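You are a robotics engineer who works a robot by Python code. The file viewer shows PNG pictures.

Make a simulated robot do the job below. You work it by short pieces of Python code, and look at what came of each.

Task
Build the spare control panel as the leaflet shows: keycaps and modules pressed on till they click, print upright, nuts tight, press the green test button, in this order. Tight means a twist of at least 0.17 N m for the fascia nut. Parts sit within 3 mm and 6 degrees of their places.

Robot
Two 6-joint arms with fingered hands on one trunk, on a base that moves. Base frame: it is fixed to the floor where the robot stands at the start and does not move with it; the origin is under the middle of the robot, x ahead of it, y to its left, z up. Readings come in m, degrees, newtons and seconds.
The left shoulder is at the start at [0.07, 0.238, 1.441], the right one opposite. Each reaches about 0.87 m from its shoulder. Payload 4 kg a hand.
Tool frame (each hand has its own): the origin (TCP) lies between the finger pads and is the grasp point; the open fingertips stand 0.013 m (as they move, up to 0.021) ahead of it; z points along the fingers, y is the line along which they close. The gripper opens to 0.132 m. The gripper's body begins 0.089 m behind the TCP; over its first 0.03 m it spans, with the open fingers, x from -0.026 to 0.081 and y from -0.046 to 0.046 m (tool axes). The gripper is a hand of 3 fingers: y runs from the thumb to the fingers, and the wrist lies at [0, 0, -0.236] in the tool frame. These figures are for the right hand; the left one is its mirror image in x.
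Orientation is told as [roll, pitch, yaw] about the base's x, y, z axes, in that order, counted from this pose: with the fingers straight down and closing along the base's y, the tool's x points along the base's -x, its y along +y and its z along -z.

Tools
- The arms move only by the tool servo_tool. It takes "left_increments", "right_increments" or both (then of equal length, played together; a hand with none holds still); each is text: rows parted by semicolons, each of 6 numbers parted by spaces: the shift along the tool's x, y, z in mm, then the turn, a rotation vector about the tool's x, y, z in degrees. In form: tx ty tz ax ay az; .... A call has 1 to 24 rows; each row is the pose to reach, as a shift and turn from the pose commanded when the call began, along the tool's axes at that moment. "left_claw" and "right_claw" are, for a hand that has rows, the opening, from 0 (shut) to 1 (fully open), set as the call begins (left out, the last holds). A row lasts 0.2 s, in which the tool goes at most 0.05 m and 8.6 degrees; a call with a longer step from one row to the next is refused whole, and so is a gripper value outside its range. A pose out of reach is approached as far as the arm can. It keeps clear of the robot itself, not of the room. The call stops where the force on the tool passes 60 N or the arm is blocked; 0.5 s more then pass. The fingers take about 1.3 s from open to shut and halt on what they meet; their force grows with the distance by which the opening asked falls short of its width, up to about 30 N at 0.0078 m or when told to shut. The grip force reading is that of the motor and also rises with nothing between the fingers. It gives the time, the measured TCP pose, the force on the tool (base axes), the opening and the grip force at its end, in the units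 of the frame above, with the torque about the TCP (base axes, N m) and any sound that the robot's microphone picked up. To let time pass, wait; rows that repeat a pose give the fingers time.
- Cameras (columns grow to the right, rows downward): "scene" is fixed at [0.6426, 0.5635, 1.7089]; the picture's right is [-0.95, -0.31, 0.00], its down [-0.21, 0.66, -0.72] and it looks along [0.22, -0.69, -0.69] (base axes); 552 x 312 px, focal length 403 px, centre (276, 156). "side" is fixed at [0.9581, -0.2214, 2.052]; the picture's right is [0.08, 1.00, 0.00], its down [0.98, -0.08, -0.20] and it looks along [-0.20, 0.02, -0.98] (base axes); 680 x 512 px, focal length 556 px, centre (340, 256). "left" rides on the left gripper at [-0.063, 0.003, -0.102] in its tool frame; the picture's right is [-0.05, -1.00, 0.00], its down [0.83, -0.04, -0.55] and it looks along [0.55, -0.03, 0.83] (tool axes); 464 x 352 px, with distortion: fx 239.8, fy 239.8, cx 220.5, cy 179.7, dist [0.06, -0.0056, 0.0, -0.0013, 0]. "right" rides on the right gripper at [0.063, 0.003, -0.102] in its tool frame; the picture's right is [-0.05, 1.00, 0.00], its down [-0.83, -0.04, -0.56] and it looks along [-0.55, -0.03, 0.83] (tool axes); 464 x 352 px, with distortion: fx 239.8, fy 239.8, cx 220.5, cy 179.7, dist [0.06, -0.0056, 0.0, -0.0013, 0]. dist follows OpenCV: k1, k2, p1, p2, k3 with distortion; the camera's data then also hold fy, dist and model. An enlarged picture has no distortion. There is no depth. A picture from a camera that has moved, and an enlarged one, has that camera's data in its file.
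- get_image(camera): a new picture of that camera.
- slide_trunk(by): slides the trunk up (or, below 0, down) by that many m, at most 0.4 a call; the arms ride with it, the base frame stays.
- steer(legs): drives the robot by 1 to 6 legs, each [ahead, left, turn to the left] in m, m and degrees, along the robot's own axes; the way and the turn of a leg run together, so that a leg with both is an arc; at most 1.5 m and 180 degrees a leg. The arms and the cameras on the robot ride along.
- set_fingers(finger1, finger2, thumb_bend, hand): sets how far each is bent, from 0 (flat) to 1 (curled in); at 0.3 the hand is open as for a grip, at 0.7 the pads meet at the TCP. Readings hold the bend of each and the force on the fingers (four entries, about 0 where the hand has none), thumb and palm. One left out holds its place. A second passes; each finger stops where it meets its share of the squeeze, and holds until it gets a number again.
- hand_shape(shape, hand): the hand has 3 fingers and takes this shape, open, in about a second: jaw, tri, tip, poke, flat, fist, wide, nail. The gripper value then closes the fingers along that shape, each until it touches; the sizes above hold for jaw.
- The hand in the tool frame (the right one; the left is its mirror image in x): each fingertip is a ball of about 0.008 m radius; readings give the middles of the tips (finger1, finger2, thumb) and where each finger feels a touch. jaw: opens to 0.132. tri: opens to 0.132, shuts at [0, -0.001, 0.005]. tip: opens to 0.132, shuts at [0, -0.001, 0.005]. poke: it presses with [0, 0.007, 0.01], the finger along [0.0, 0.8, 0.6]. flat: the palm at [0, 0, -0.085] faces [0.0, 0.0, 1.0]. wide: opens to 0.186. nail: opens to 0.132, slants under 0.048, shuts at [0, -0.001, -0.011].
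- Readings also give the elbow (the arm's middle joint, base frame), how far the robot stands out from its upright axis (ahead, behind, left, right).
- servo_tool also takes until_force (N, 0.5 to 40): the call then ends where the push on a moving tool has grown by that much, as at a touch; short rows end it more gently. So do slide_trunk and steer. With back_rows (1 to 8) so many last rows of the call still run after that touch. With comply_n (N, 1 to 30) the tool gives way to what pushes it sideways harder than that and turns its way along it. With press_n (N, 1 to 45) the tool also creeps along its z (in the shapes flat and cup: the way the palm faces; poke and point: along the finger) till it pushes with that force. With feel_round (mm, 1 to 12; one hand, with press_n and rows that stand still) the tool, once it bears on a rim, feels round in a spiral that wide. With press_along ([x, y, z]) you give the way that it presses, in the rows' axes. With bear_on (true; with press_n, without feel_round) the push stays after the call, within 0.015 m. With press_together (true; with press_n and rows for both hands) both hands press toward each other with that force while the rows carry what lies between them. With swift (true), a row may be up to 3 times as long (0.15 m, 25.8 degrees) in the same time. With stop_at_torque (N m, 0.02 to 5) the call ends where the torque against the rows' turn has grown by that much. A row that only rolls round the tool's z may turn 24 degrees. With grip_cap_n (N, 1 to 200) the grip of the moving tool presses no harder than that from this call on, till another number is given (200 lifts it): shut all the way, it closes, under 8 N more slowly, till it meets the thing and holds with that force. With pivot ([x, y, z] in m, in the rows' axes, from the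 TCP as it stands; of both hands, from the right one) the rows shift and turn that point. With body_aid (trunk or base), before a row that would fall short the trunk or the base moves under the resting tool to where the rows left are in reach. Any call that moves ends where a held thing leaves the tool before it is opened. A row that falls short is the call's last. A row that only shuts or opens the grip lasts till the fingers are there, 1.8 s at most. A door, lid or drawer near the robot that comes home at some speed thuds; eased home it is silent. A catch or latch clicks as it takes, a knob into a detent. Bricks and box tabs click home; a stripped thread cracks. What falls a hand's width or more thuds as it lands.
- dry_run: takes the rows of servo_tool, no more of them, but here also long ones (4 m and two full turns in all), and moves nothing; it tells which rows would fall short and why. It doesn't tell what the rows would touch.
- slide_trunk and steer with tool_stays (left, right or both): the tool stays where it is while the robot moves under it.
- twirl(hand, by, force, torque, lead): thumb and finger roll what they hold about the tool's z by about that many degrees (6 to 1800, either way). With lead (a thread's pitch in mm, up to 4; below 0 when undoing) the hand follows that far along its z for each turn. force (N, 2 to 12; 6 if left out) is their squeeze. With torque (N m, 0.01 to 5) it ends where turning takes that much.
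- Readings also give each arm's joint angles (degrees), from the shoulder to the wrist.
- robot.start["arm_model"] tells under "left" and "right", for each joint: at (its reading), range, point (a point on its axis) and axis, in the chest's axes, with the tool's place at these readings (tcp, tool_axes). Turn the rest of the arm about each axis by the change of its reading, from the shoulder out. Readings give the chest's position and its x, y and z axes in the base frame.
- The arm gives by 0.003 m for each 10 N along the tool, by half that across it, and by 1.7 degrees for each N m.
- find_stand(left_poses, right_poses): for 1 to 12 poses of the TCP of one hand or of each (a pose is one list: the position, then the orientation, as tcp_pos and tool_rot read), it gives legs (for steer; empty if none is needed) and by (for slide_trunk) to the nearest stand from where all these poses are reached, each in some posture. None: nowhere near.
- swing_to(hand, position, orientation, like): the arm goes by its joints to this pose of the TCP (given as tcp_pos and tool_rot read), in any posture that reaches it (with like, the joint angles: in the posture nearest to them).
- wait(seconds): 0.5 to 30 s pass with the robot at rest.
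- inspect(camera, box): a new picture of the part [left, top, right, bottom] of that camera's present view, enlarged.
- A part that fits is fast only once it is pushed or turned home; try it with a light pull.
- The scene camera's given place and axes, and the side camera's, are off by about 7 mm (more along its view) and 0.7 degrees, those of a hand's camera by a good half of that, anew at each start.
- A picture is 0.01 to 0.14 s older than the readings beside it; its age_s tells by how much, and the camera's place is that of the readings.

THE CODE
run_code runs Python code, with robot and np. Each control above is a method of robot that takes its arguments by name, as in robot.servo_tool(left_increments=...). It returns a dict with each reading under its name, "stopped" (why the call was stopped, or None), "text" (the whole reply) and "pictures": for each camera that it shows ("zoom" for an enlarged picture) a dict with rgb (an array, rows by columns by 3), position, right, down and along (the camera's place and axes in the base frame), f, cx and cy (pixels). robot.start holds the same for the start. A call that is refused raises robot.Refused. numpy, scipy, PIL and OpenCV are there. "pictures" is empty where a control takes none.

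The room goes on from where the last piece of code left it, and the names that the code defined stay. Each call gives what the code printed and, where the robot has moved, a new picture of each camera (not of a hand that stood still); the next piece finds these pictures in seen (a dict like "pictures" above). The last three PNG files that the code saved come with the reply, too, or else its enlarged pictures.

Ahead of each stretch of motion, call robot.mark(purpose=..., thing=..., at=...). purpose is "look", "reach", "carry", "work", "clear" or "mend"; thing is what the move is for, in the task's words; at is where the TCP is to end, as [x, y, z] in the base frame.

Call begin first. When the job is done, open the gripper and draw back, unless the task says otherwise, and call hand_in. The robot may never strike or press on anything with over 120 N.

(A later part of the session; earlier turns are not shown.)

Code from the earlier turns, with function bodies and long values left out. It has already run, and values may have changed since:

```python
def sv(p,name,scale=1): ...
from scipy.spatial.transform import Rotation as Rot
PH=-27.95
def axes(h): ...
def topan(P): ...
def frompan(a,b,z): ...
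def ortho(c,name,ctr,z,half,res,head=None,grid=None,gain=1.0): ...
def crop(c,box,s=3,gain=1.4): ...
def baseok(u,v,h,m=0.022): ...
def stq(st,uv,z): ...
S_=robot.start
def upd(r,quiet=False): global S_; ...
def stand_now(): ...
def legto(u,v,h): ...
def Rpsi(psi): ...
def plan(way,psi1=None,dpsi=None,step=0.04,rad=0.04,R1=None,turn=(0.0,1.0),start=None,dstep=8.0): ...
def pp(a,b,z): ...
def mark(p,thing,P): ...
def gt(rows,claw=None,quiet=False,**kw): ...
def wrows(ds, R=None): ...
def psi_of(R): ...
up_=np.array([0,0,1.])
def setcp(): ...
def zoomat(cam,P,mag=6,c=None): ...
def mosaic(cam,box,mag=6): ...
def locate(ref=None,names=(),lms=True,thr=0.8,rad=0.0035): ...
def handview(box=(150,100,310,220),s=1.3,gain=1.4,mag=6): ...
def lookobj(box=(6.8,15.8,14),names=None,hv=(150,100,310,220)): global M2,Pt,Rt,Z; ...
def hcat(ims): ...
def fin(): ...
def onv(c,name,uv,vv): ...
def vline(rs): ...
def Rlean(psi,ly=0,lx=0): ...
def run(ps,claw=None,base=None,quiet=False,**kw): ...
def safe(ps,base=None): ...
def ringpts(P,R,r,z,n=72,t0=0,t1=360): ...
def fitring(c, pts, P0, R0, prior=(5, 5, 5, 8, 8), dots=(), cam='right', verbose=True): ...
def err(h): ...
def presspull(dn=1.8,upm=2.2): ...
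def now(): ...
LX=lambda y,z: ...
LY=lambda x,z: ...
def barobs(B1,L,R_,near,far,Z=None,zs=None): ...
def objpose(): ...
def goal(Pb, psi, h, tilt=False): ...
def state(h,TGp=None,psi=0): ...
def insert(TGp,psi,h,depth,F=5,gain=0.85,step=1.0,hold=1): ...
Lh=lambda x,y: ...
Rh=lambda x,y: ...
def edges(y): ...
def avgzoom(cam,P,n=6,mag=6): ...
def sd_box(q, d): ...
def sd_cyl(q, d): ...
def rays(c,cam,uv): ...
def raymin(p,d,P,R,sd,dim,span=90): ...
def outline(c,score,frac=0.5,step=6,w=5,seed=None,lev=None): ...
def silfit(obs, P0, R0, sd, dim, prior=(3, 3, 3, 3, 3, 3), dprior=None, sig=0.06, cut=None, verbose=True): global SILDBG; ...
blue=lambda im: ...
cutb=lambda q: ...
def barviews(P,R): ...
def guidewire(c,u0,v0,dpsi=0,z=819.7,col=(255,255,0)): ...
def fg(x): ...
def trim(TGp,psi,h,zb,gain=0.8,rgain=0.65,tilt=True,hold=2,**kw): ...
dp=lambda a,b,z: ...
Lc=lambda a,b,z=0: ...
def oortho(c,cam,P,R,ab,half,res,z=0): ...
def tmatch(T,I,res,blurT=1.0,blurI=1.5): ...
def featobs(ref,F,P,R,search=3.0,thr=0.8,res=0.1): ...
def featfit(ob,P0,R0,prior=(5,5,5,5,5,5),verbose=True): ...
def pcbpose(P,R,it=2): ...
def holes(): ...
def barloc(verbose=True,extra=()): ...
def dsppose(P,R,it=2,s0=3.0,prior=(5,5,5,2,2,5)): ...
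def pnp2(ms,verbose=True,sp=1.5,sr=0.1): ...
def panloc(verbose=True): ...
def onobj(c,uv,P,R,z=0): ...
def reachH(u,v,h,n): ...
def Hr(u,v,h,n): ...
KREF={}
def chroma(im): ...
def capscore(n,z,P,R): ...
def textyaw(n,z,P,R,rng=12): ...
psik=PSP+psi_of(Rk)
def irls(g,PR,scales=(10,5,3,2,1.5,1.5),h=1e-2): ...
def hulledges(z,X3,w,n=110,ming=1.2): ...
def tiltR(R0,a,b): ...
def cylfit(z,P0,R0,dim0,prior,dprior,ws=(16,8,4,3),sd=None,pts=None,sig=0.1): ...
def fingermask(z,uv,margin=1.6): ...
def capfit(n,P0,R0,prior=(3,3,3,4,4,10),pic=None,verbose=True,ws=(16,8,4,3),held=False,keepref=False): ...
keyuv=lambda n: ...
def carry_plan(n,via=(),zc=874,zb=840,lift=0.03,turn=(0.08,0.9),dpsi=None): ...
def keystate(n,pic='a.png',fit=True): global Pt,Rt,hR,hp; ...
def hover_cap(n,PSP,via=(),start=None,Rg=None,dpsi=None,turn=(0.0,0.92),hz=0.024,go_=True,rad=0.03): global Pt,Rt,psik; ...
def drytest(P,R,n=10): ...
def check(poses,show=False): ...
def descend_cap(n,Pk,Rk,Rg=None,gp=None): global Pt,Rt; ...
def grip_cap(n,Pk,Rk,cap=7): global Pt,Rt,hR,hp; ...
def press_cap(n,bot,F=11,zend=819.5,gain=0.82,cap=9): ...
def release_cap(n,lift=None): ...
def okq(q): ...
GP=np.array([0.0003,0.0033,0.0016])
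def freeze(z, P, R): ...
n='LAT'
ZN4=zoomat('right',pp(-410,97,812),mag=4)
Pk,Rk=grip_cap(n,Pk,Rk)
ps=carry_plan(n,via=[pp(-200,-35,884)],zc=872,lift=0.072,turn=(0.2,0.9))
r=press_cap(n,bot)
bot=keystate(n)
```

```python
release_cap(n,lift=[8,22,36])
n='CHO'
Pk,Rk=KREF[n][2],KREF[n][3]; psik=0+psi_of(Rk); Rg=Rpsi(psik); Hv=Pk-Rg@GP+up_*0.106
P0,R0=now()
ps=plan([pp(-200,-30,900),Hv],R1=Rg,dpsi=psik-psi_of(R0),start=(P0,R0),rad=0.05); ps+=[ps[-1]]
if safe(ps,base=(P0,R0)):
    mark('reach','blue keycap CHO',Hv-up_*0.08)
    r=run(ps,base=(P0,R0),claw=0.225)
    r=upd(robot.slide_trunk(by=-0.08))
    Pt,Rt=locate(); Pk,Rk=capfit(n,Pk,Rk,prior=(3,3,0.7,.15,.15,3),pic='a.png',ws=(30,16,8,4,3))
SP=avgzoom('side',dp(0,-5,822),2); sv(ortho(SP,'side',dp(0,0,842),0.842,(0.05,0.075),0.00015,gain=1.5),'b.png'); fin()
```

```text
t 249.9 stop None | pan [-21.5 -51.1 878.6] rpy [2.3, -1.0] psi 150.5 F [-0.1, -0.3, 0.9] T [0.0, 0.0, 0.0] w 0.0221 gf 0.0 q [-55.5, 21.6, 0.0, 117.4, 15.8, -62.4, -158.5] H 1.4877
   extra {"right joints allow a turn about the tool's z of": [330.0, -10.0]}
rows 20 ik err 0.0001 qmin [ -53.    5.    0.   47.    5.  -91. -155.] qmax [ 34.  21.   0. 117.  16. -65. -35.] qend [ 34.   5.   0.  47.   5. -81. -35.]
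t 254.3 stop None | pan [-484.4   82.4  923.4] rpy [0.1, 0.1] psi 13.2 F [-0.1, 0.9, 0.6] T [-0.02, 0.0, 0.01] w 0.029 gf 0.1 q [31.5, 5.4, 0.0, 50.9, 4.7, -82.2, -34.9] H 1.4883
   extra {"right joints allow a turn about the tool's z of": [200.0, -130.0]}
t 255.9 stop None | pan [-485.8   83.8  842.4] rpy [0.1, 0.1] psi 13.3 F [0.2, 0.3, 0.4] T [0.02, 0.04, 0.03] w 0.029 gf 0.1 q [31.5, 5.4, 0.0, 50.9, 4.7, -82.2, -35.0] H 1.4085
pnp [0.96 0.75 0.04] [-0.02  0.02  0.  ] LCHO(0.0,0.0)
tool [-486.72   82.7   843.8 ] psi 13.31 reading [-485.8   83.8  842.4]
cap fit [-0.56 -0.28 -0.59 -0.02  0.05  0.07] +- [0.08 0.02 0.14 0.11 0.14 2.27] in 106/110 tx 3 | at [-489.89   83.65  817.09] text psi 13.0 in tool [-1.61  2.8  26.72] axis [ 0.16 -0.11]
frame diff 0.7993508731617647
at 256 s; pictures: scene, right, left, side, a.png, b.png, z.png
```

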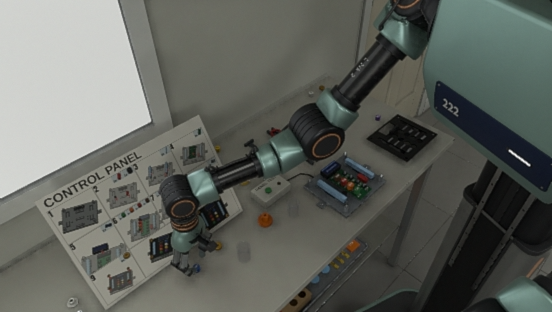

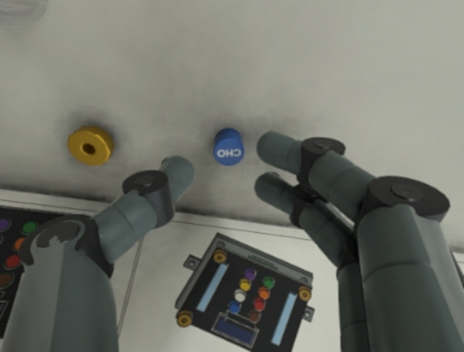

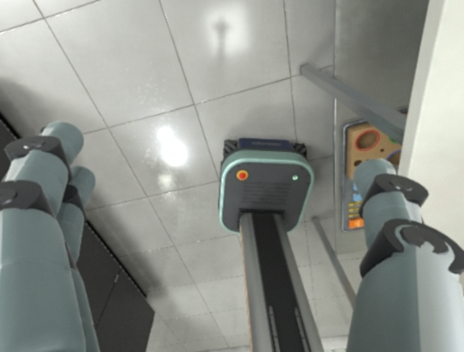

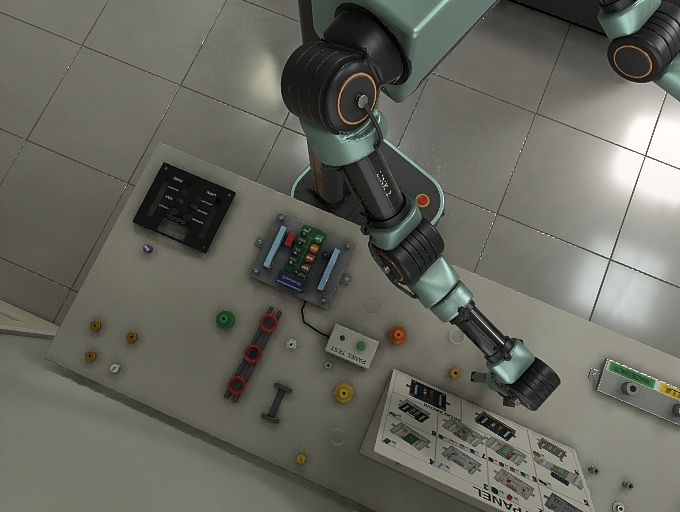

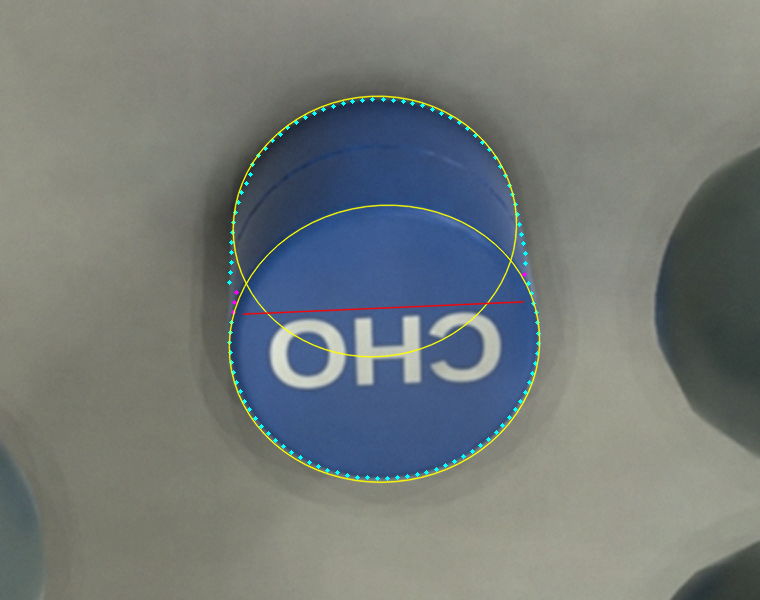

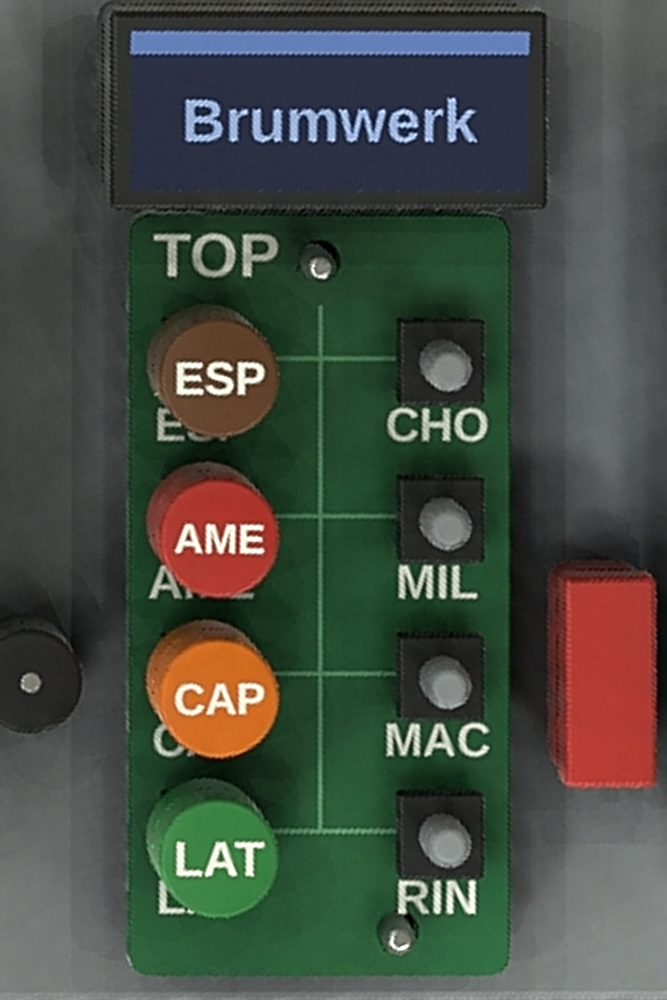

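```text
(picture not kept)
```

```python
ZN4b=zoomat('right',pp(-410,97,808),mag=6); ZN4b=freeze(ZN4b,pp(-410,97,813),Rpsi(0))
Pk,Rk=descend_cap(n,Pk,Rk,Rpsi(psik))
Pk,Rk=grip_cap(n,Pk,Rk)
sv(crop(ZN4b[0],(0,0,464,352),2,1.6),'b.png')
```

```text
t 258.0 stop None | pan [-483.8   84.6  818.9] rpy [0.1, 0.1] psi 13.3 F [-0.2, 2.0, 0.2] T [0.02, 0.0, -0.04] w 0.029 gf 0.1 q [33.4, 5.3, 0.0, 43.2, 4.6, -76.5, -35.5] H 1.4085
   extra {"right joints allow a turn about the tool's z of": [200.0, -130.0]}
pnp [-0.14  1.12  0.03] [-0.02 -0.    0.  ] LCHO(-0.0,0.0)
tool [-486.15   84.48  819.27] psi 13.28 reading [-483.8   84.6  818.9]
cap fit [-0.39  0.11  0.41  0.    0.05  0.05] +- [0.09 0.02 0.12 0.13 0.19 2.34] in 104/110 tx 3 | at [-490.08   84.01  816.68] text psi 13.0 in tool [-0.44  3.92  2.6 ] axis [ 0.17 -0.18]
t 259.1 stop None | pan [-484.6   84.4  817.9] rpy [0.1, 0.1] psi 13.3 F [0.0, -0.2, 0.3] T [0.0, -0.02, 0.02] w 0.0067 gf 5.7 q [33.8, 5.3, 0.0, 42.3, 4.7, -76.0, -35.6] H 1.4085
   extra {'left_mean force': [0.11, -0.03, -0.27], 'right_mean force': [-0.1, 0.01, -0.1], 'right_touch': [[0.0071, 0.0084, 0.0067], [-0.0062, 0.0059, 0.0054], [0.0011, -0.0081, 0.0049]], "right joints allow a turn about the tool's z of": [200.0, -130.0]}
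no landmarks
tool [-486.39   84.09  818.59] psi 13.30 reading [-484.6   84.4  817.9]
cap fit [ 0.73 -1.62  0.13  0.04 -0.19  1.91] +- [0.1  0.01 0.16 0.17 0.17 0.24] in 49/49 tx 3 | at [-487.79   82.7   816.77] text psi 11.1 in tool [1.04 1.68 1.83] axis [-0.02 -0.23]
[[0.012, 0.0132, 0.0059], [-0.0114, 0.0099, 0.006], [0.0, -0.0147, 0.0052]] [1.0, 1.1, 0.0, 0.0, 2.1, 0.0]
at 259 s; pictures: scene, right, side, a.png, z.png, b.png
```

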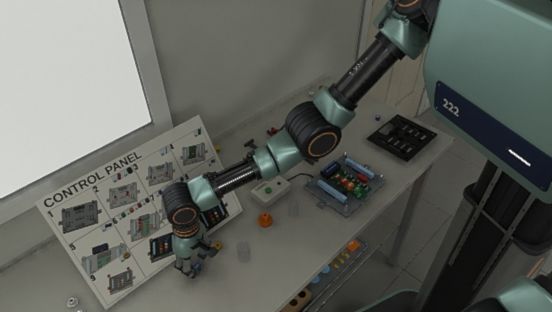

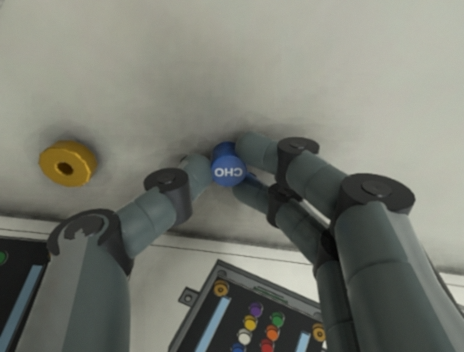

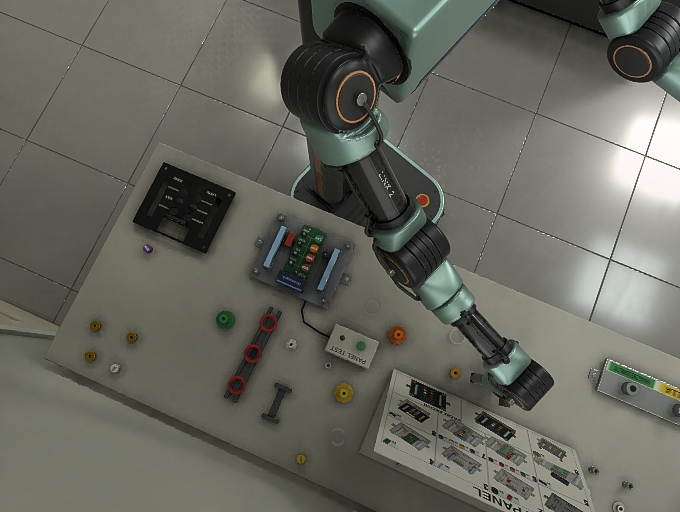

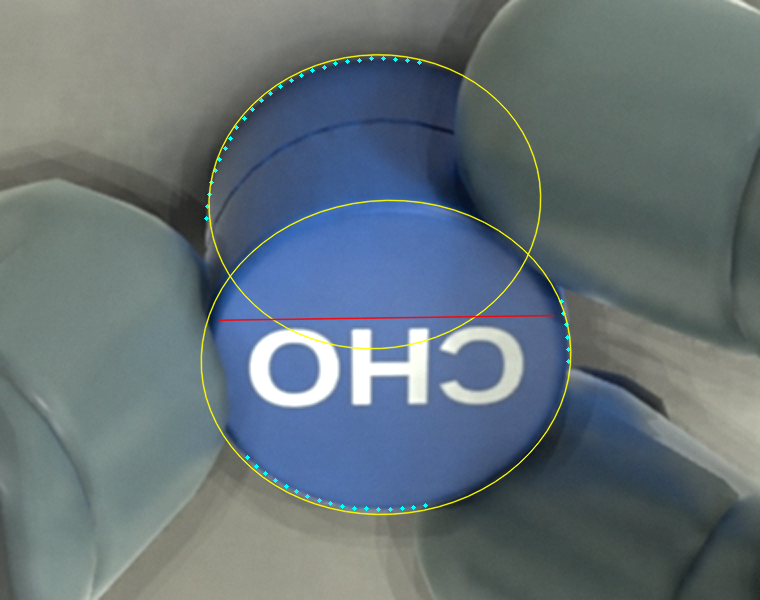

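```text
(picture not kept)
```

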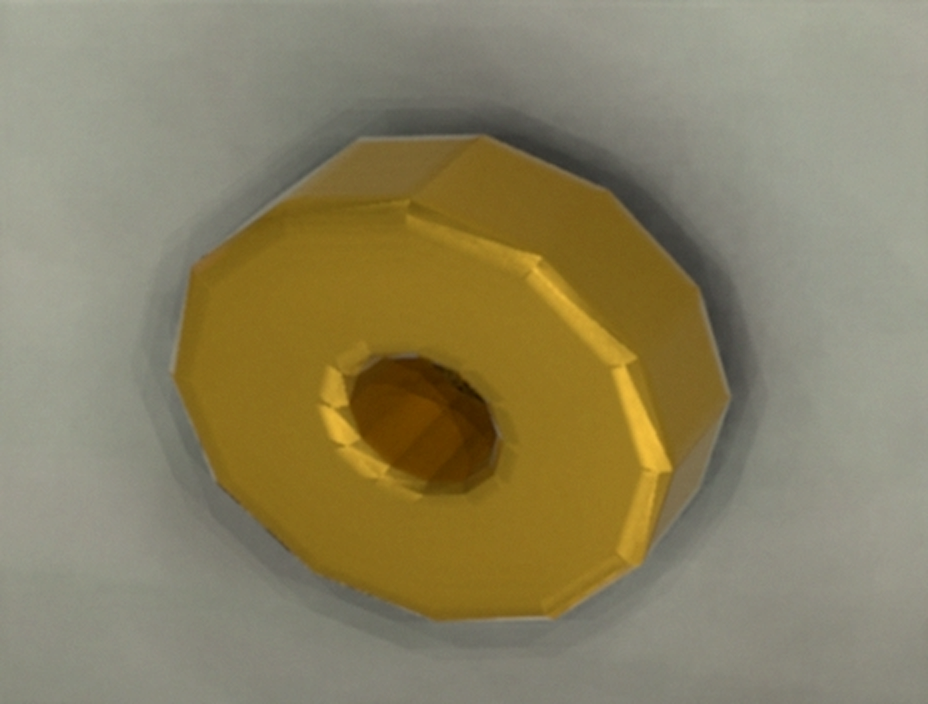

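```python
Pt,Rt=locate(lms=False); Pk,Rk=capfit(n,*objpose(),prior=(3,3,0.6,4,4,10),pic='a.png',held=True); hp=Rt.T@(Pk-Pt); hR=Rt.T@Rk
for s_ in [(0.1,-0.345,68),(0.12,-0.34,70),(0.08,-0.345,68),(0.1,-0.35,65),(0.06,-0.35,65)]:
    print(s_,baseok(*s_))
    for H_ in (1.44,1.42,1.34,1.32):
        print('  ',H_,*[ (nm,None if q is None else tuple(int(x) for x in np.round(q[[0,1,2]]))) for nm,q in [('MIL',stq((*s_,H_),(276,368),.818)),('MILh',stq((*s_,H_),(276,368),.85)),('mid',stq((*s_,H_),(130,230),.872)),('MAC',stq((*s_,H_),(-174,369),.818)),('key',stq((*s_,H_),(22,-30),.843)),('keyh',stq((*s_,H_),(22,-30),.877))]])
```

```text
no landmarks
tool [-486.39   84.09  818.59] psi 13.30 reading [-484.6   84.4  817.9]
cap fit [-0.02 -0.    0.03  0.03 -0.01  0.02] +- [0.1  0.01 0.16 0.17 0.18 0.24] in 49/49 tx 3 | at [-487.79   82.72  816.74] text psi 11.1 in tool [1.02 1.68 1.85] axis [-0.03 -0.26]
(0.1, -0.345, 68) True
   1.44 ('MIL', (-24, 55, 36)) ('MILh', (-39, 62, 48)) ('mid', (-61, 79, 97)) ('MAC', None) ('key', (-40, 7, 117)) ('keyh', (-42, 9, 124))
   1.42 ('MIL', (-33, 60, 44)) ('MILh', (-48, 68, 54)) ('mid', None) ('MAC', None) ('key', (-41, 8, 122)) ('keyh', (-42, 10, 128))
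   1.34 ('MIL', None) ('MILh', None) ('mid', None) ('MAC', (37, 33, 35)) ('key', (-43, 13, 137)) ('keyh', (-43, 17, 143))
   1.32 ('MIL', None) ('MILh', None) ('mid', None) ('MAC', (35, 34, 42)) ('key', (-43, 15, 141)) ('keyh', (-43, 20, 146))
(0.12, -0.34, 70) True
   1.44 ('MIL', (-30, 56, 41)) ('MILh', (-43, 64, 52)) ('mid', (-62, 80, 98)) ('MAC', None) ('key', (-38, 6, 117)) ('keyh', (-40, 7, 124))
   1.42 ('MIL', (-38, 61, 48)) ('MILh', (-53, 69, 58)) ('mid', None) ('MAC', None) ('key', (-39, 6, 121)) ('keyh', (-41, 8, 128))
   1.34 ('MIL', None) ('MILh', None) ('mid', None) ('MAC', (37, 33, 34)) ('key', (-41, 10, 136)) ('keyh', (-41, 13, 142))
   1.32 ('MIL', None) ('MILh', None) ('mid', None) ('MAC', (35, 35, 41)) ('key', (-41, 12, 140)) ('keyh', (-41, 15, 146))
(0.08, -0.345, 68) True
   1.44 ('MIL', (-23, 55, 31)) ('MILh', (-39, 62, 45)) ('mid', None) ('MAC', None) ('key', (-43, 10, 118)) ('keyh', (-45, 12, 126))
   1.42 ('MIL', (-33, 59, 41)) ('MILh', (-48, 67, 52)) ('mid', None) ('MAC', None) ('key', (-44, 11, 123)) ('keyh', (-46, 13, 130))
   1.34 ('MIL', None) ('MILh', None) ('mid', None) ('MAC', (31, 35, 42)) ('key', (-48, 18, 138)) ('keyh', (-48, 24, 144))
   1.32 ('MIL', None) ('MILh', None) ('mid', None) ('MAC', (30, 36, 48)) ('key', (-48, 21, 142)) ('keyh', (-48, 28, 148))
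(0.1, -0.35, 65) True
   1.44 ('MIL', (-17, 54, 34)) ('MILh', (-30, 61, 47)) ('mid', (-49, 70, 96)) ('MAC', None) ('key', (-37, 5, 116)) ('keyh', (-38, 6, 123))
   1.42 ('MIL', (-25, 58, 43)) ('MILh', (-39, 66, 53)) ('mid', None) ('MAC', None) ('key', (-38, 6, 120)) ('keyh', (-39, 7, 127))
   1.34 ('MIL', None) ('MILh', None) ('mid', None) ('MAC', (46, 29, 23)) ('key', (-40, 10, 136)) ('keyh', (-39, 12, 142))
   1.32 ('MIL', None) ('MILh', None) ('mid', None) ('MAC', (42, 30, 33)) ('key', (-40, 11, 139)) ('keyh', (-39, 14, 145))
(0.06, -0.35, 65) True
   1.44 ('MIL', (-12, 54, 22)) ('MILh', (-31, 61, 41)) ('mid', (-64, 82, 95)) ('MAC', None) ('key', (-44, 11, 119)) ('keyh', (-46, 13, 126))
   1.42 ('MIL', (-25, 58, 36)) ('MILh', (-40, 65, 48)) ('mid', None) ('MAC', None) ('key', (-45, 12, 123)) ('keyh', (-47, 15, 130))
   1.34 ('MIL', None) ('MILh', None) ('mid', None) ('MAC', (33, 33, 41)) ('key', (-49, 20, 138)) ('keyh', (-49, 27, 145))
   1.32 ('MIL', None) ('MILh', None) ('mid', None) ('MAC', (32, 34, 47)) ('key', (-49, 24, 142)) ('keyh', (-49, 32, 148))
at 259 s; pictures: a.png, z.png
```

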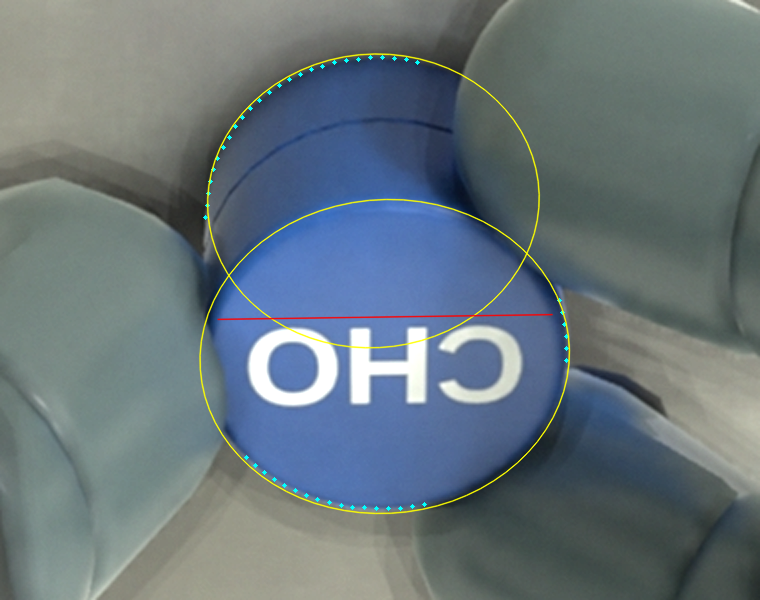

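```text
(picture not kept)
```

```python
def standT(s_):
    T=np.eye(4); T[:3,:3]=Rot.from_euler('z',s_[2]+PH,degrees=True).as_matrix(); T[:3,3]=frompan(s_[0],s_[1],0); return T
def before_steer(P,R,s_):
    M_=standT(stand_now())@np.linalg.inv(standT(s_)); return M_[:3,:3]@P+M_[:3,3],M_[:3,:3]@R
SC_=(0.10,-0.35,65.5)
mark('carry','blue keycap CHO',dp(22,18,857))
r=gt([(0,0,0),(0,0,0)],claw=0,grip_cap_n=8); print(r['right_finger forces'])
r=upd(robot.slide_trunk(by=0.032)); print(r['right_finger forces'])
Pt,Rt=locate(lms=False); Pk,Rk=capfit(n,*objpose(),prior=(3,3,0.6,4,4,10),pic='a.png',held=True); hp=Rt.T@(Pk-Pt); hR=Rt.T@Rk
T=keyuv(n); Pg,Rg=goal(pp(T[0],T[1],858),0,16,tilt=True); Pq,Rq=before_steer(Pg,Rg,SC_); print(np.round(topan(Pq)*1000))
ps=plan([Pt+up_*0.04+(Pq-Pt)*0.08,Pq+(Pt-Pq)*np.array([.15,.15,0])+up_*0.01,Pq],R1=Rq,dpsi=psi_of(Rq)-psi_of(Rt),start=(Pt,Rt),rad=0.03)
print([tuple(int(x) for x in np.round(topan(p[0])*1000)) for p in ps]); OKP=safe(ps)
```

```text
t 259.9 stop None | pan [-484.3   84.6  817.6] rpy [0.1, 0.1] psi 13.3 F [0.7, -0.4, 0.3] T [0.0, 0.01, 0.01] w 0.0086 gf 5.6 q [33.8, 5.4, 0.0, 42.3, 4.7, -76.0, -35.6] H 1.4085
   extra {'left_mean force': [-0.26, -0.28, -0.11], 'right_mean force': [-0.09, 0.02, -0.05], 'right_touch': [[0.0075, 0.0091, 0.0044], [-0.0067, 0.0061, 0.0049], [0.0013, -0.0067, 0.0042]], "right joints allow a turn about the tool's z of": [200.0, -130.0]}
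[3.7, 1.3, 0.0, 0.0, 4.3, 0.1]
t 261.0 stop None | pan [-485.1   84.3  849.4] rpy [0.1, 0.1] psi 13.3 F [0.9, 0.2, 0.1] T [0.03, -0.03, 0.01] w 0.0086 gf 5.5 q [34.0, 5.3, 0.0, 41.9, 4.6, -75.8, -35.6] H 1.4412
   extra {'right_touch': [[0.0075, 0.0093, 0.0046], [-0.0069, 0.0058, 0.0057], [0.0009, -0.0063, 0.0032]]}
[3.7, 1.5, 0.1, 0.0, 4.4, 0.1]
no landmarks
tool [-486.74   83.6   849.22] psi 13.35 reading [-485.1   84.3  849.4]
cap fit [ 0.04  1.93 -0.57  3.56 -0.93 -1.23] +- [0.12 0.02 0.19 0.18 0.21 0.24] in 38/38 tx 3 | at [-490.03   81.81  847.95] text psi 12.3 in tool [0.98 3.61 1.29] axis [-0.85 -3.85]
[-145.  -16.  875.]
[(-477, 81, 865), (-449, 73, 888), (-414, 62, 890), (-378, 52, 889), (-342, 41, 888), (-306, 31, 888), (-270, 20, 887), (-234, 10, 886), (-198, -1, 884), (-163, -11, 878), (-145, -16, 875)]
rows 11 ik err 0.0000 qmin [-39.   6.   0.  50.   5. -93. -35.] qmax [ 31.  24.   0. 121.  20. -76. -14.] qend [-39.  24.   0. 121.  20. -76. -14.]
at 261 s; pictures: scene, right, left, side, a.png, z.png
```

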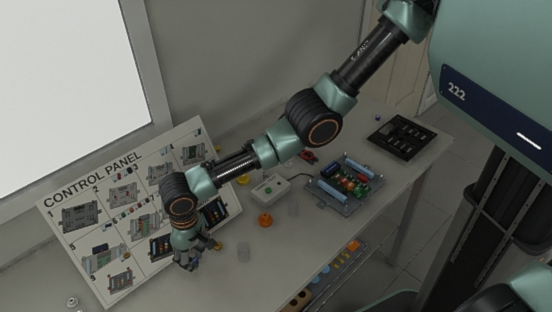

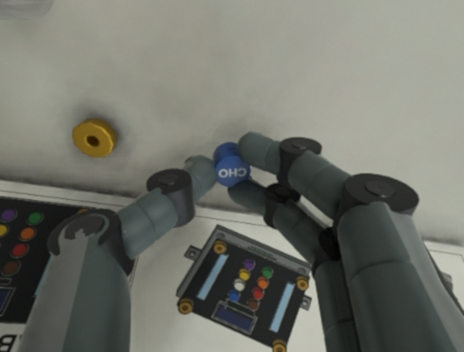

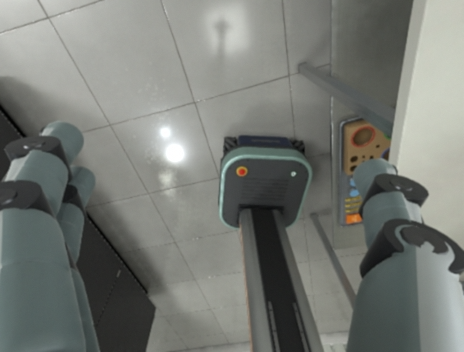

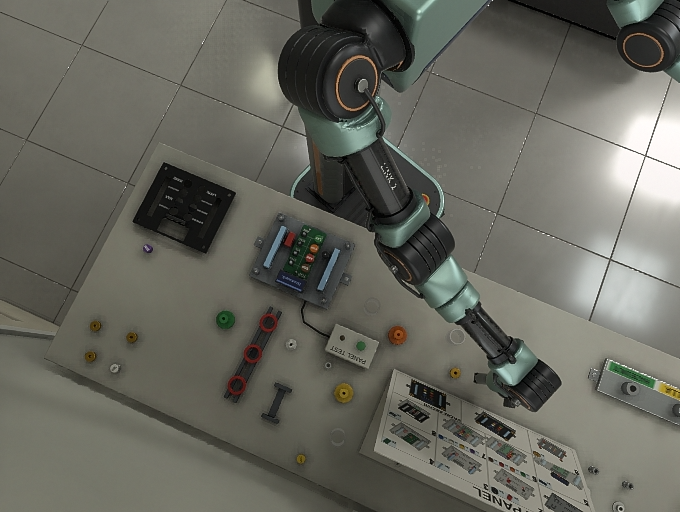

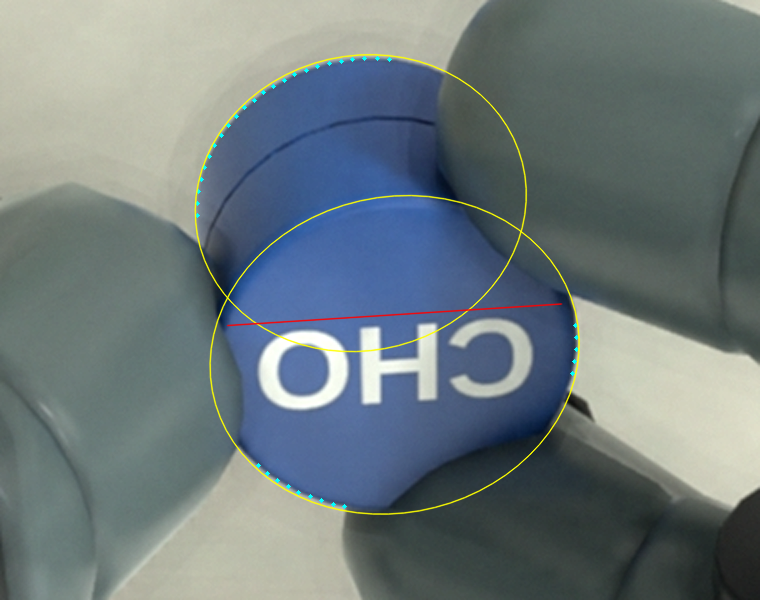

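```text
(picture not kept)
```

```python
assert OKP
r=run(ps)
r=upd(robot.steer(legs=[legto(*SC_)])); print(np.round(stand_now(),3),r['right_finger forces'])
bot=keystate(n)
```

```text
t 263.6 stop None | pan [-144.1  -15.1  877.8] rpy [3.6, 1.0] psi 7.4 F [0.0, 0.1, -0.7] T [0.03, 0.02, -0.02] w 0.0073 gf 5.9 q [-39.3, 24.2, 0.0, 121.4, 20.6, -76.8, -13.4] H 1.4407
   extra {'right_touch': [[0.0068, 0.0097, 0.0048], [-0.007, 0.0059, 0.0044], [0.0013, -0.0058, 0.0051]], "right joints allow a turn about the tool's z of": [180.0, -150.0]}
t 265.5 stop None | pan [ 23.9  19.  877.1] rpy [3.7, 0.9] psi 1.3 F [0.0, 0.0, 0.6] T [0.01, -0.01, 0.0] w 0.0073 gf 5.4 q [-39.5, 24.2, 0.0, 121.5, 20.5, -76.4, -13.3] H 1.4395
   extra {'right_touch': [[0.0062, 0.0092, 0.005], [-0.0071, 0.007, 0.0047], [0.0016, -0.0062, 0.0045]]}
[ 0.099 -0.349 65.617  1.44 ] [4.6, 1.4, 0.1, 0.0, 4.7, 0.1]
pnp [-0.67  0.05 -0.4 ] [-0.01  0.05 -0.13] n 12 med 0.017 out 0 tool [ 21.55  18.14 876.68] psi 1.39
cap fit [-0.2  -0.12  0.   -1.52  2.87 -0.99] +- [0.13 0.03 0.21 0.18 0.23 0.25] in 37/40 tx 3 | at [ 18.    17.25 875.65] text psi 1.4 in tool [0.78 3.49 1.28] axis [ 2.   -2.29]
bottom [ 17.6   16.44 859.68] rot [-1.48  2.91 -1.39] off [-0.75 -0.66]
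at 266 s; pictures: scene, right, left, side, a.png, z.png
```

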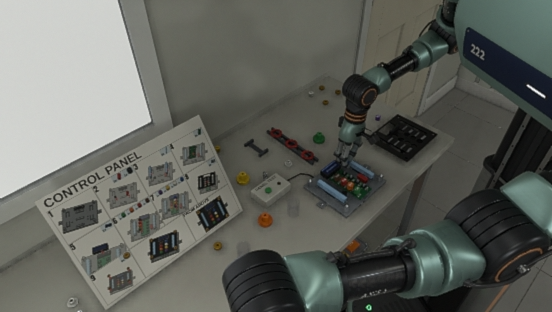

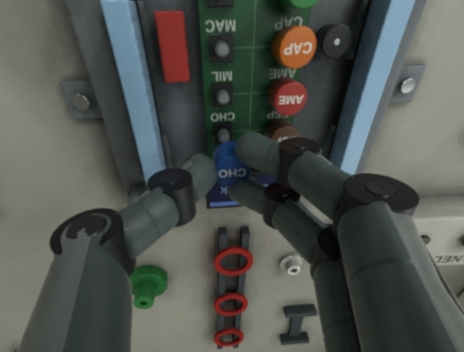

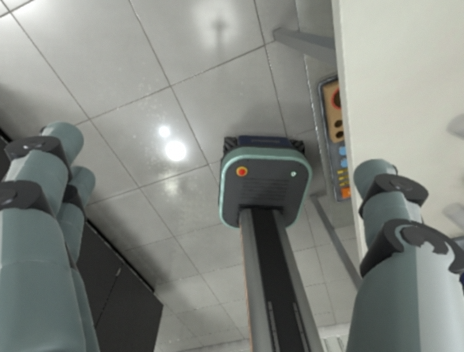

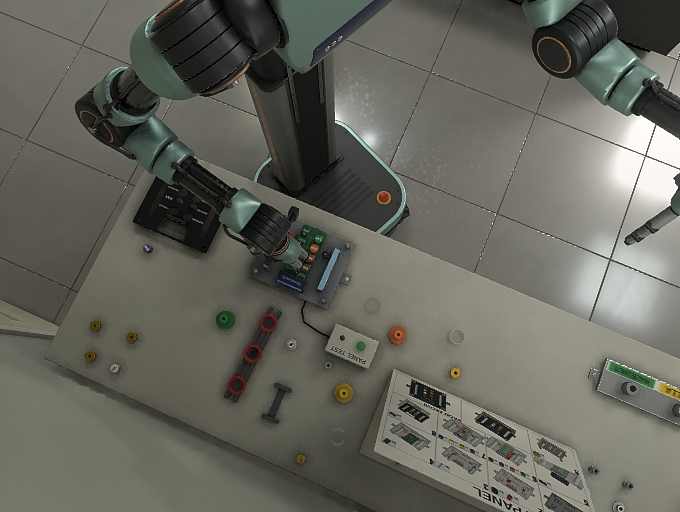

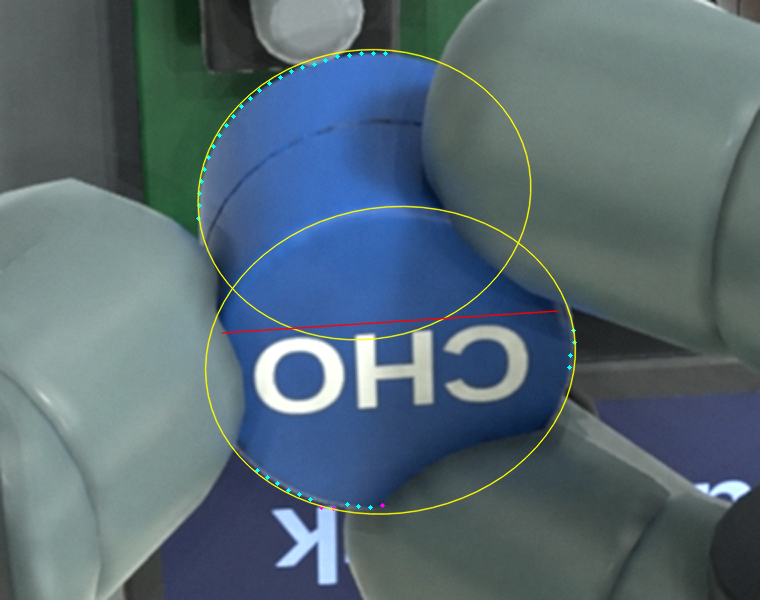

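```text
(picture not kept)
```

```python
T=keyuv(n); Pg,Rg=goal(pp(T[0],T[1],838.5),0,16,tilt=True); R2=Rt@Rot.from_rotvec(Rot.from_matrix(Rt.T@Rg).as_rotvec()*0.8).as_matrix()
r=run([(Pt+(Pg-Pt)*f,R2) for f in (0.3,0.7,0.95,1,1)],claw=0,grip_cap_n=9); print(r['right_finger forces'],r['right_fingertips']); bot=keystate(n)
```

```text
t 266.9 stop None | pan [ 23.   18.4 854.6] rpy [2.3, -1.3] psi 0.1 F [-0.2, 0.3, -0.1] T [0.02, -0.03, 0.01] w 0.0082 gf 6.0 q [-38.0, 18.3, 0.0, 117.7, 13.9, -75.9, -15.6] H 1.4404
   extra {'right_touch': [[0.0064, 0.0095, 0.0053], [-0.0068, 0.0067, 0.0048], [0.0002, -0.0066, 0.0038]], "right joints allow a turn about the tool's z of": [180.0, -150.0]}
[4.6, 1.7, 0.0, 0.1, 5.3, 0.0] [[0.012, 0.0129, 0.0049], [-0.013, 0.0077, 0.0054], [0.0007, -0.0119, 0.0025]]
pnp [ 0.41 -0.92 -1.14] [-0.    0.07 -0.14] n 11 med 0.017 out 0 tool [ 20.72  17.35 855.31] psi 0.27
cap fit [ 0.25  0.23 -0.63  1.51 -0.56  0.58] +- [0.14 0.02 0.21 0.23 0.24 0.27] in 36/36 tx 3 | at [ 16.96  16.33 854.78] text psi -0.4 in tool [1.01 3.74 0.66] axis [ 1.45 -3.8 ]
bottom [ 17.36  16.31 838.79] rot [1.46 0.08 0.43] off [-0.99 -0.79]
at 267 s; pictures: scene, right, side, a.png, z.png
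```

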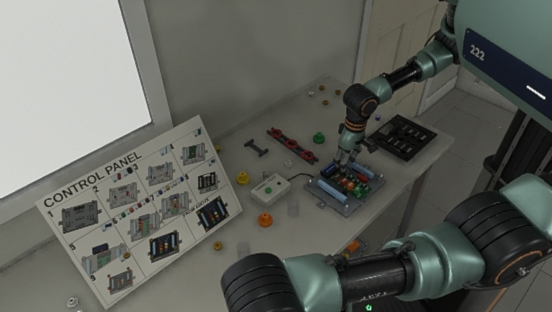

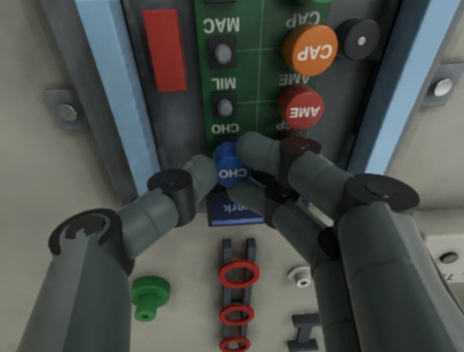

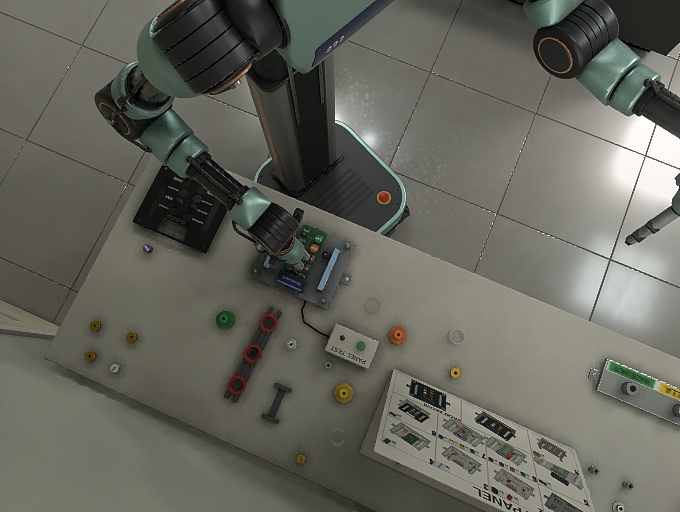

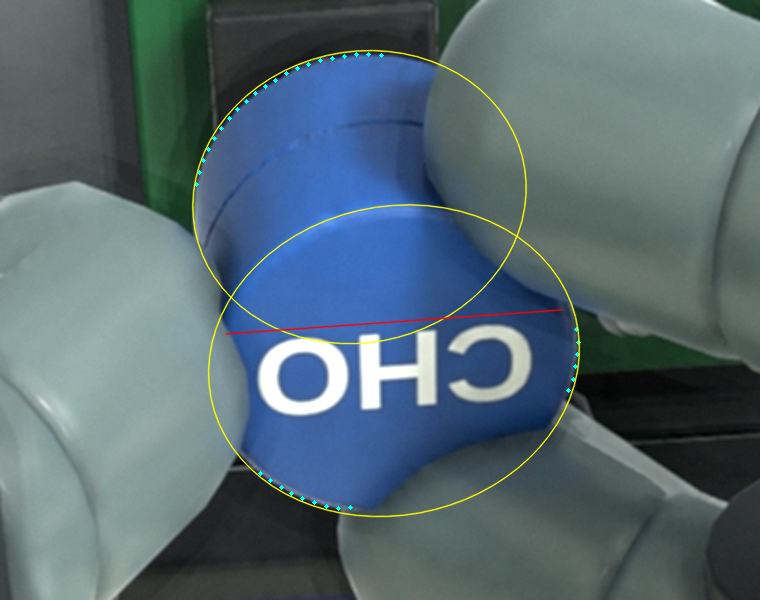

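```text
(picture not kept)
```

```python
def press_cap(n,bot,F=11,zend=819.5,gain=0.82,cap=9):
    T=keyuv(n); e=(T-bot[:2])*gain; Po,Ro=objpose(); dpsi=-psi_of(Ro)*0.7; z0=bot[2]
    zs=[z0-(z0-836)*f for f in (0.4,0.8,1.0)]+[834.5,833,831.5,829.8,828]+list(np.arange(826.8,zend-.01,-1.2))
    mark('work','keycap '+n,Pt-up_*(z0-826)/1000)
    kw=dict(claw=0,grip_cap_n=cap) if cap else {}
    return gt(wrows([(e[0],e[1],z-z0,dpsi) for z in zs],Rt),until_force=F,**kw)
r=press_cap(n,bot,cap=None); print(r['right_finger forces']); bot=keystate(n)
```

```text
t 270.6 stop stopped in row 15 (right hand): the force on the tool changed by as much as was asked; the commanded pose now lies on the row's line, as far along as the tool got | pan [ 23.5  20.  842.5] rpy [2.3, -1.3] psi 0.5 F [0.3, -0.7, 2.0] T [0.03, 0.02, -0.05] w 0.0087 gf 8.9 q [-37.2, 17.3, 0.0, 115.0, 13.4, -74.2, -17.3] H 1.4403
   extra {'right_touch': [[0.0079, 0.0082, 0.0046], [-0.008, 0.0056, 0.004], [0.0006, -0.0068, 0.0043]], "right joints allow a turn about the tool's z of": [190.0, -150.0], 'heard': 'snap', 'stopped in row 15 (right hand)': "the force on the tool changed by as much as was asked; the commanded pose now lies on the row's line, as far along as the tool got"}
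[6.7, 3.1, 0.0, 0.1, 8.0, 0.0]
pnp [-0.15 -0.91 -0.66] [ 0.   -0.25  0.36] n 10 med 0.035 out 0 tool [ 21.69  17.8  842.39] psi 0.22
cap fit [-0.33 -0.38 -0.84 -0.91 -0.05 -0.51] +- [0.14 0.03 0.2  0.25 0.25 0.28] in 31/31 tx 3 | at [ 18.3   17.12 842.72] text psi 0.0 in tool [ 0.66  3.41 -0.2 ] axis [ 1.39 -2.89]
bottom [ 18.44  17.08 826.72] rot [ 0.52  0.13 -0.03] off [ 0.09 -0.02]
at 271 s; pictures: scene, right, side, a.png, z.png
```

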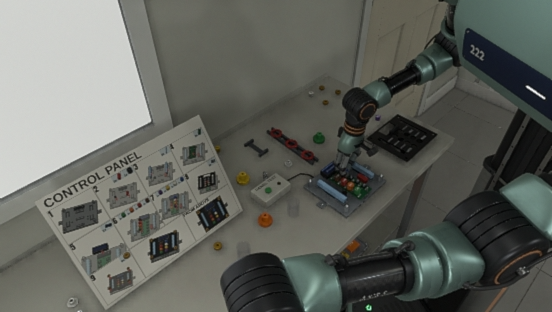

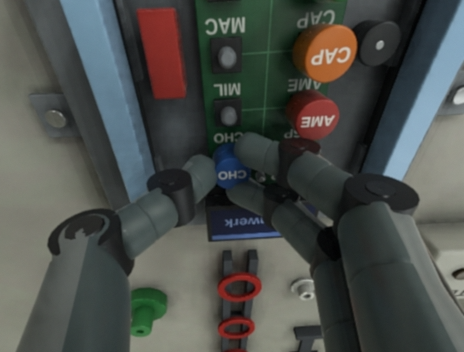

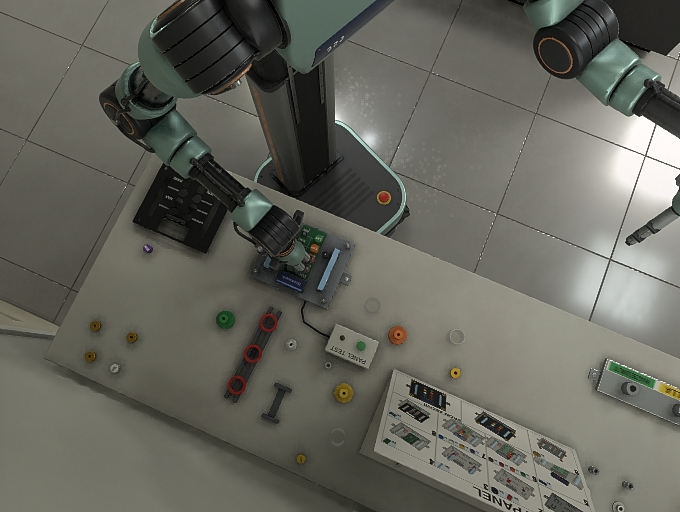

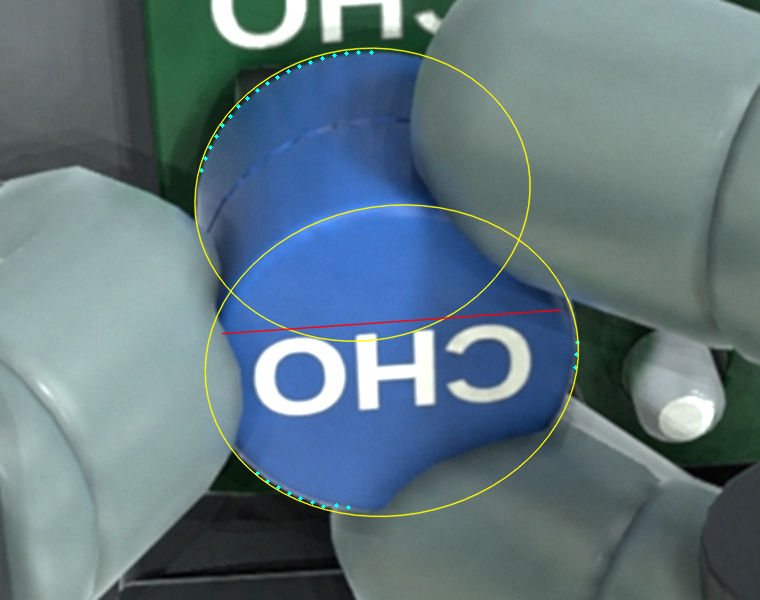

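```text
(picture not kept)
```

```python
def release_cap(n,lift=None,claw=0.15,shift=(0,0)):
    F=S_['right_ft_force'][2]; up=max(0,(F-0.8)*0.5)
    mark('clear','keycap '+n,Pt+up_*0.03)
    if up>1.6: gt(wrows([(0,0,up)],Rt),quiet=True); print('unloaded',S_['right_ft_force']); up=0
    rows=[(0,0,up),(*shift,up+0.5)]+([(*shift,z) for z in lift] if lift else [])
    return gt(wrows(rows,Rt),claw=claw,grip_cap_n=7)
release_cap(n,lift=[8,20,30])
def Rwall(psi,a):
    v,u=axes(PH); return Rot.from_rotvec(u*np.radians(a)).as_matrix()@Rpsi(psi)
n='MIL'; Rg=Rwall(13+psi_of(KREF[n][3]),4); print('wrist offset',np.round((topan(pp(0,0,0)+Rg@np.array([0,0,-.236])))*1000))
Pk,Rk=KREF[n][2],KREF[n][3]; Hv=Pk-Rg@GP+up_*0.024+pp(0,-5,0)-pp(0,0,0)
P0,R0=now()
ps=plan([pp(35,170,868),pp(130,310,856),pp(245,362,850),Hv],R1=Rg,dpsi=psi_of(Rg)-psi_of(R0),start=(P0,R0),rad=0.06,turn=(0,0.85)); ps+=[ps[-1]]
print([tuple(int(x) for x in np.round(topan(p[0])*1000)) for p in ps]); check(ps,True); OKP=safe(ps,base=(P0,R0))
```

```text
t 273.2 stop None | pan [ 23.3  20.4 872.3] rpy [2.3, -1.3] psi 0.5 F [0.0, -0.2, -0.1] T [0.0, 0.0, -0.01] w 0.0201 gf 0.1 q [-38.9, 20.5, 0.0, 120.9, 15.3, -78.0, -14.2] H 1.4404
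   extra {"right joints allow a turn about the tool's z of": [180.0, -150.0]}
wrist offset [  0. -16. 235.]
[(23, 37, 871), (26, 70, 870), (29, 103, 870), (33, 136, 869), (42, 168, 867), (56, 199, 865), (74, 227, 863), (92, 254, 861), (112, 281, 858), (136, 304, 856), (163, 324, 854), (193, 338, 853), (225, 353, 850), (259, 368, 846), (277, 376, 842), (277, 376, 842)]
rows 16 ik err 0.0001 qmin [-39.  24.   0.  48.  19. -77.  -9.] qmax [-33.  64.   0. 119.  92. -41.  39.] qend [-33.  60.   0.  48.  92. -43.  17.]
[[-37.  24.   0. 119.  19. -77.  -9.]
 [-36.  32.   0. 116.  25. -74.   1.]
 [-35.  39.   0. 113.  31. -71.   9.]
 [-35.  44.   0. 109.  36. -67.  16.]
 [-34.  49.   0. 105.  41. -63.  23.]
 [-35.  54.   0. 100.  47. -59.  28.]
 [-36.  58.   0.  96.  52. -55.  32.]
 [-37.  60.   0.  91.  57. -51.  35.]
 [-37.  62.   0.  86.  62. -48.  37.]
 [-37.  63.   0.  80.  67. -46.  38.]
 [-38.  64.   0.  75.  73. -44.  39.]
 [-39.  64.   0.  70.  79. -42.  39.]
 [-39.  64.   0.  64.  85. -41.  35.]
 [-36.  62.   0.  55.  90. -42.  23.]
 [-33.  60.   0.  48.  92. -43.  17.]
 [-33.  60.   0.  48.  92. -43.  17.]]
rows 16 ik err 0.0001 qmin [-39.  24.   0.  48.  19. -77.  -9.] qmax [-33.  64.   0. 119.  92. -41.  39.] qend [-33.  60.   0.  48.  92. -43.  17.]
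at 273 s; pictures: scene, right, side
```

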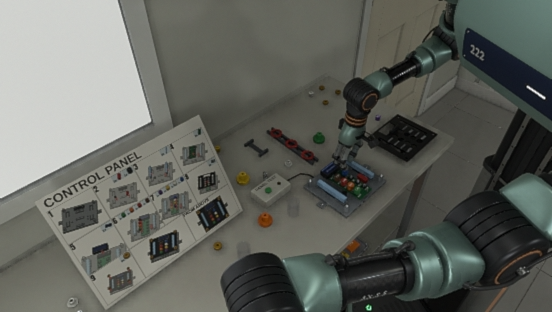

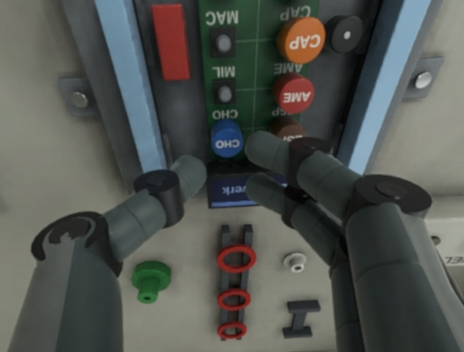

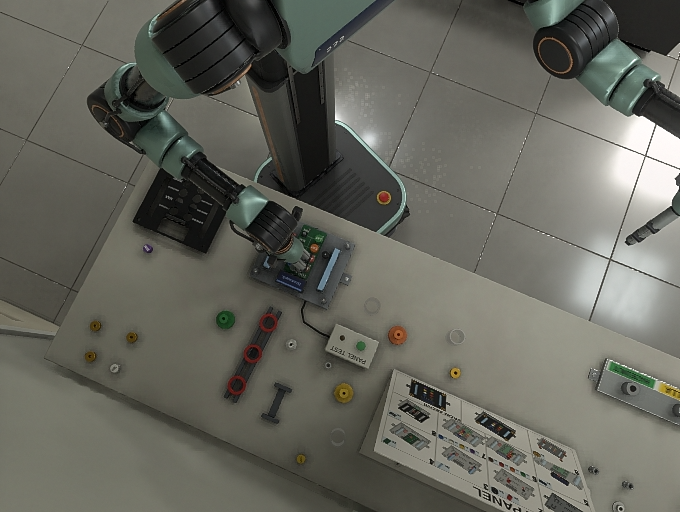

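```python
assert OKP
mark('reach','white keycap MIL',Hv)
r=run(ps,base=(P0,R0),claw=0.21)
Pt,Rt=locate(); Pk,Rk=capfit(n,Pk,Rk,prior=(3,3,0.7,.15,.15,3),pic='a.png',ws=(30,16,8,4,3))
zc=zoomat('scene',Pt+up_*0.04); sv(zc,'b.png',2); zs=zoomat('side',Pt+up_*0.06); sv(zs,'c.png',1.5)
```

```text
t 277.3 stop None | pan [278.6 377.6 840.2] rpy [3.9, 0.4] psi -91.6 F [0.1, -0.3, 0.1] T [0.04, 0.01, 0.03] w 0.0279 gf 0.0 q [-33.3, 60.4, 0.0, 48.2, 93.7, -42.8, 15.3] H 1.4409
   extra {"right joints allow a turn about the tool's z of": [150.0, -180.0]}
pnp [-0.29 -0.56 -0.04] [ 0.02 -0.01 -0.  ] LMIL(-0.0,-0.0)
tool [276.5  376.78 838.85] psi -91.52 reading [278.6 377.6 840.2]
cap fit [-0.94  0.46  1.24 -0.07 -0.14 -0.03] +- [0.08 0.04 0.14 0.11 0.14 2.42] in 109/110 tx 3 | at [277.33 384.2  815.26] text psi -104.8 in tool [-0.78  5.82 24.03] axis [-0.51 -3.86]
at 277 s; pictures: scene, right, side, z.png, b.png, c.png
```

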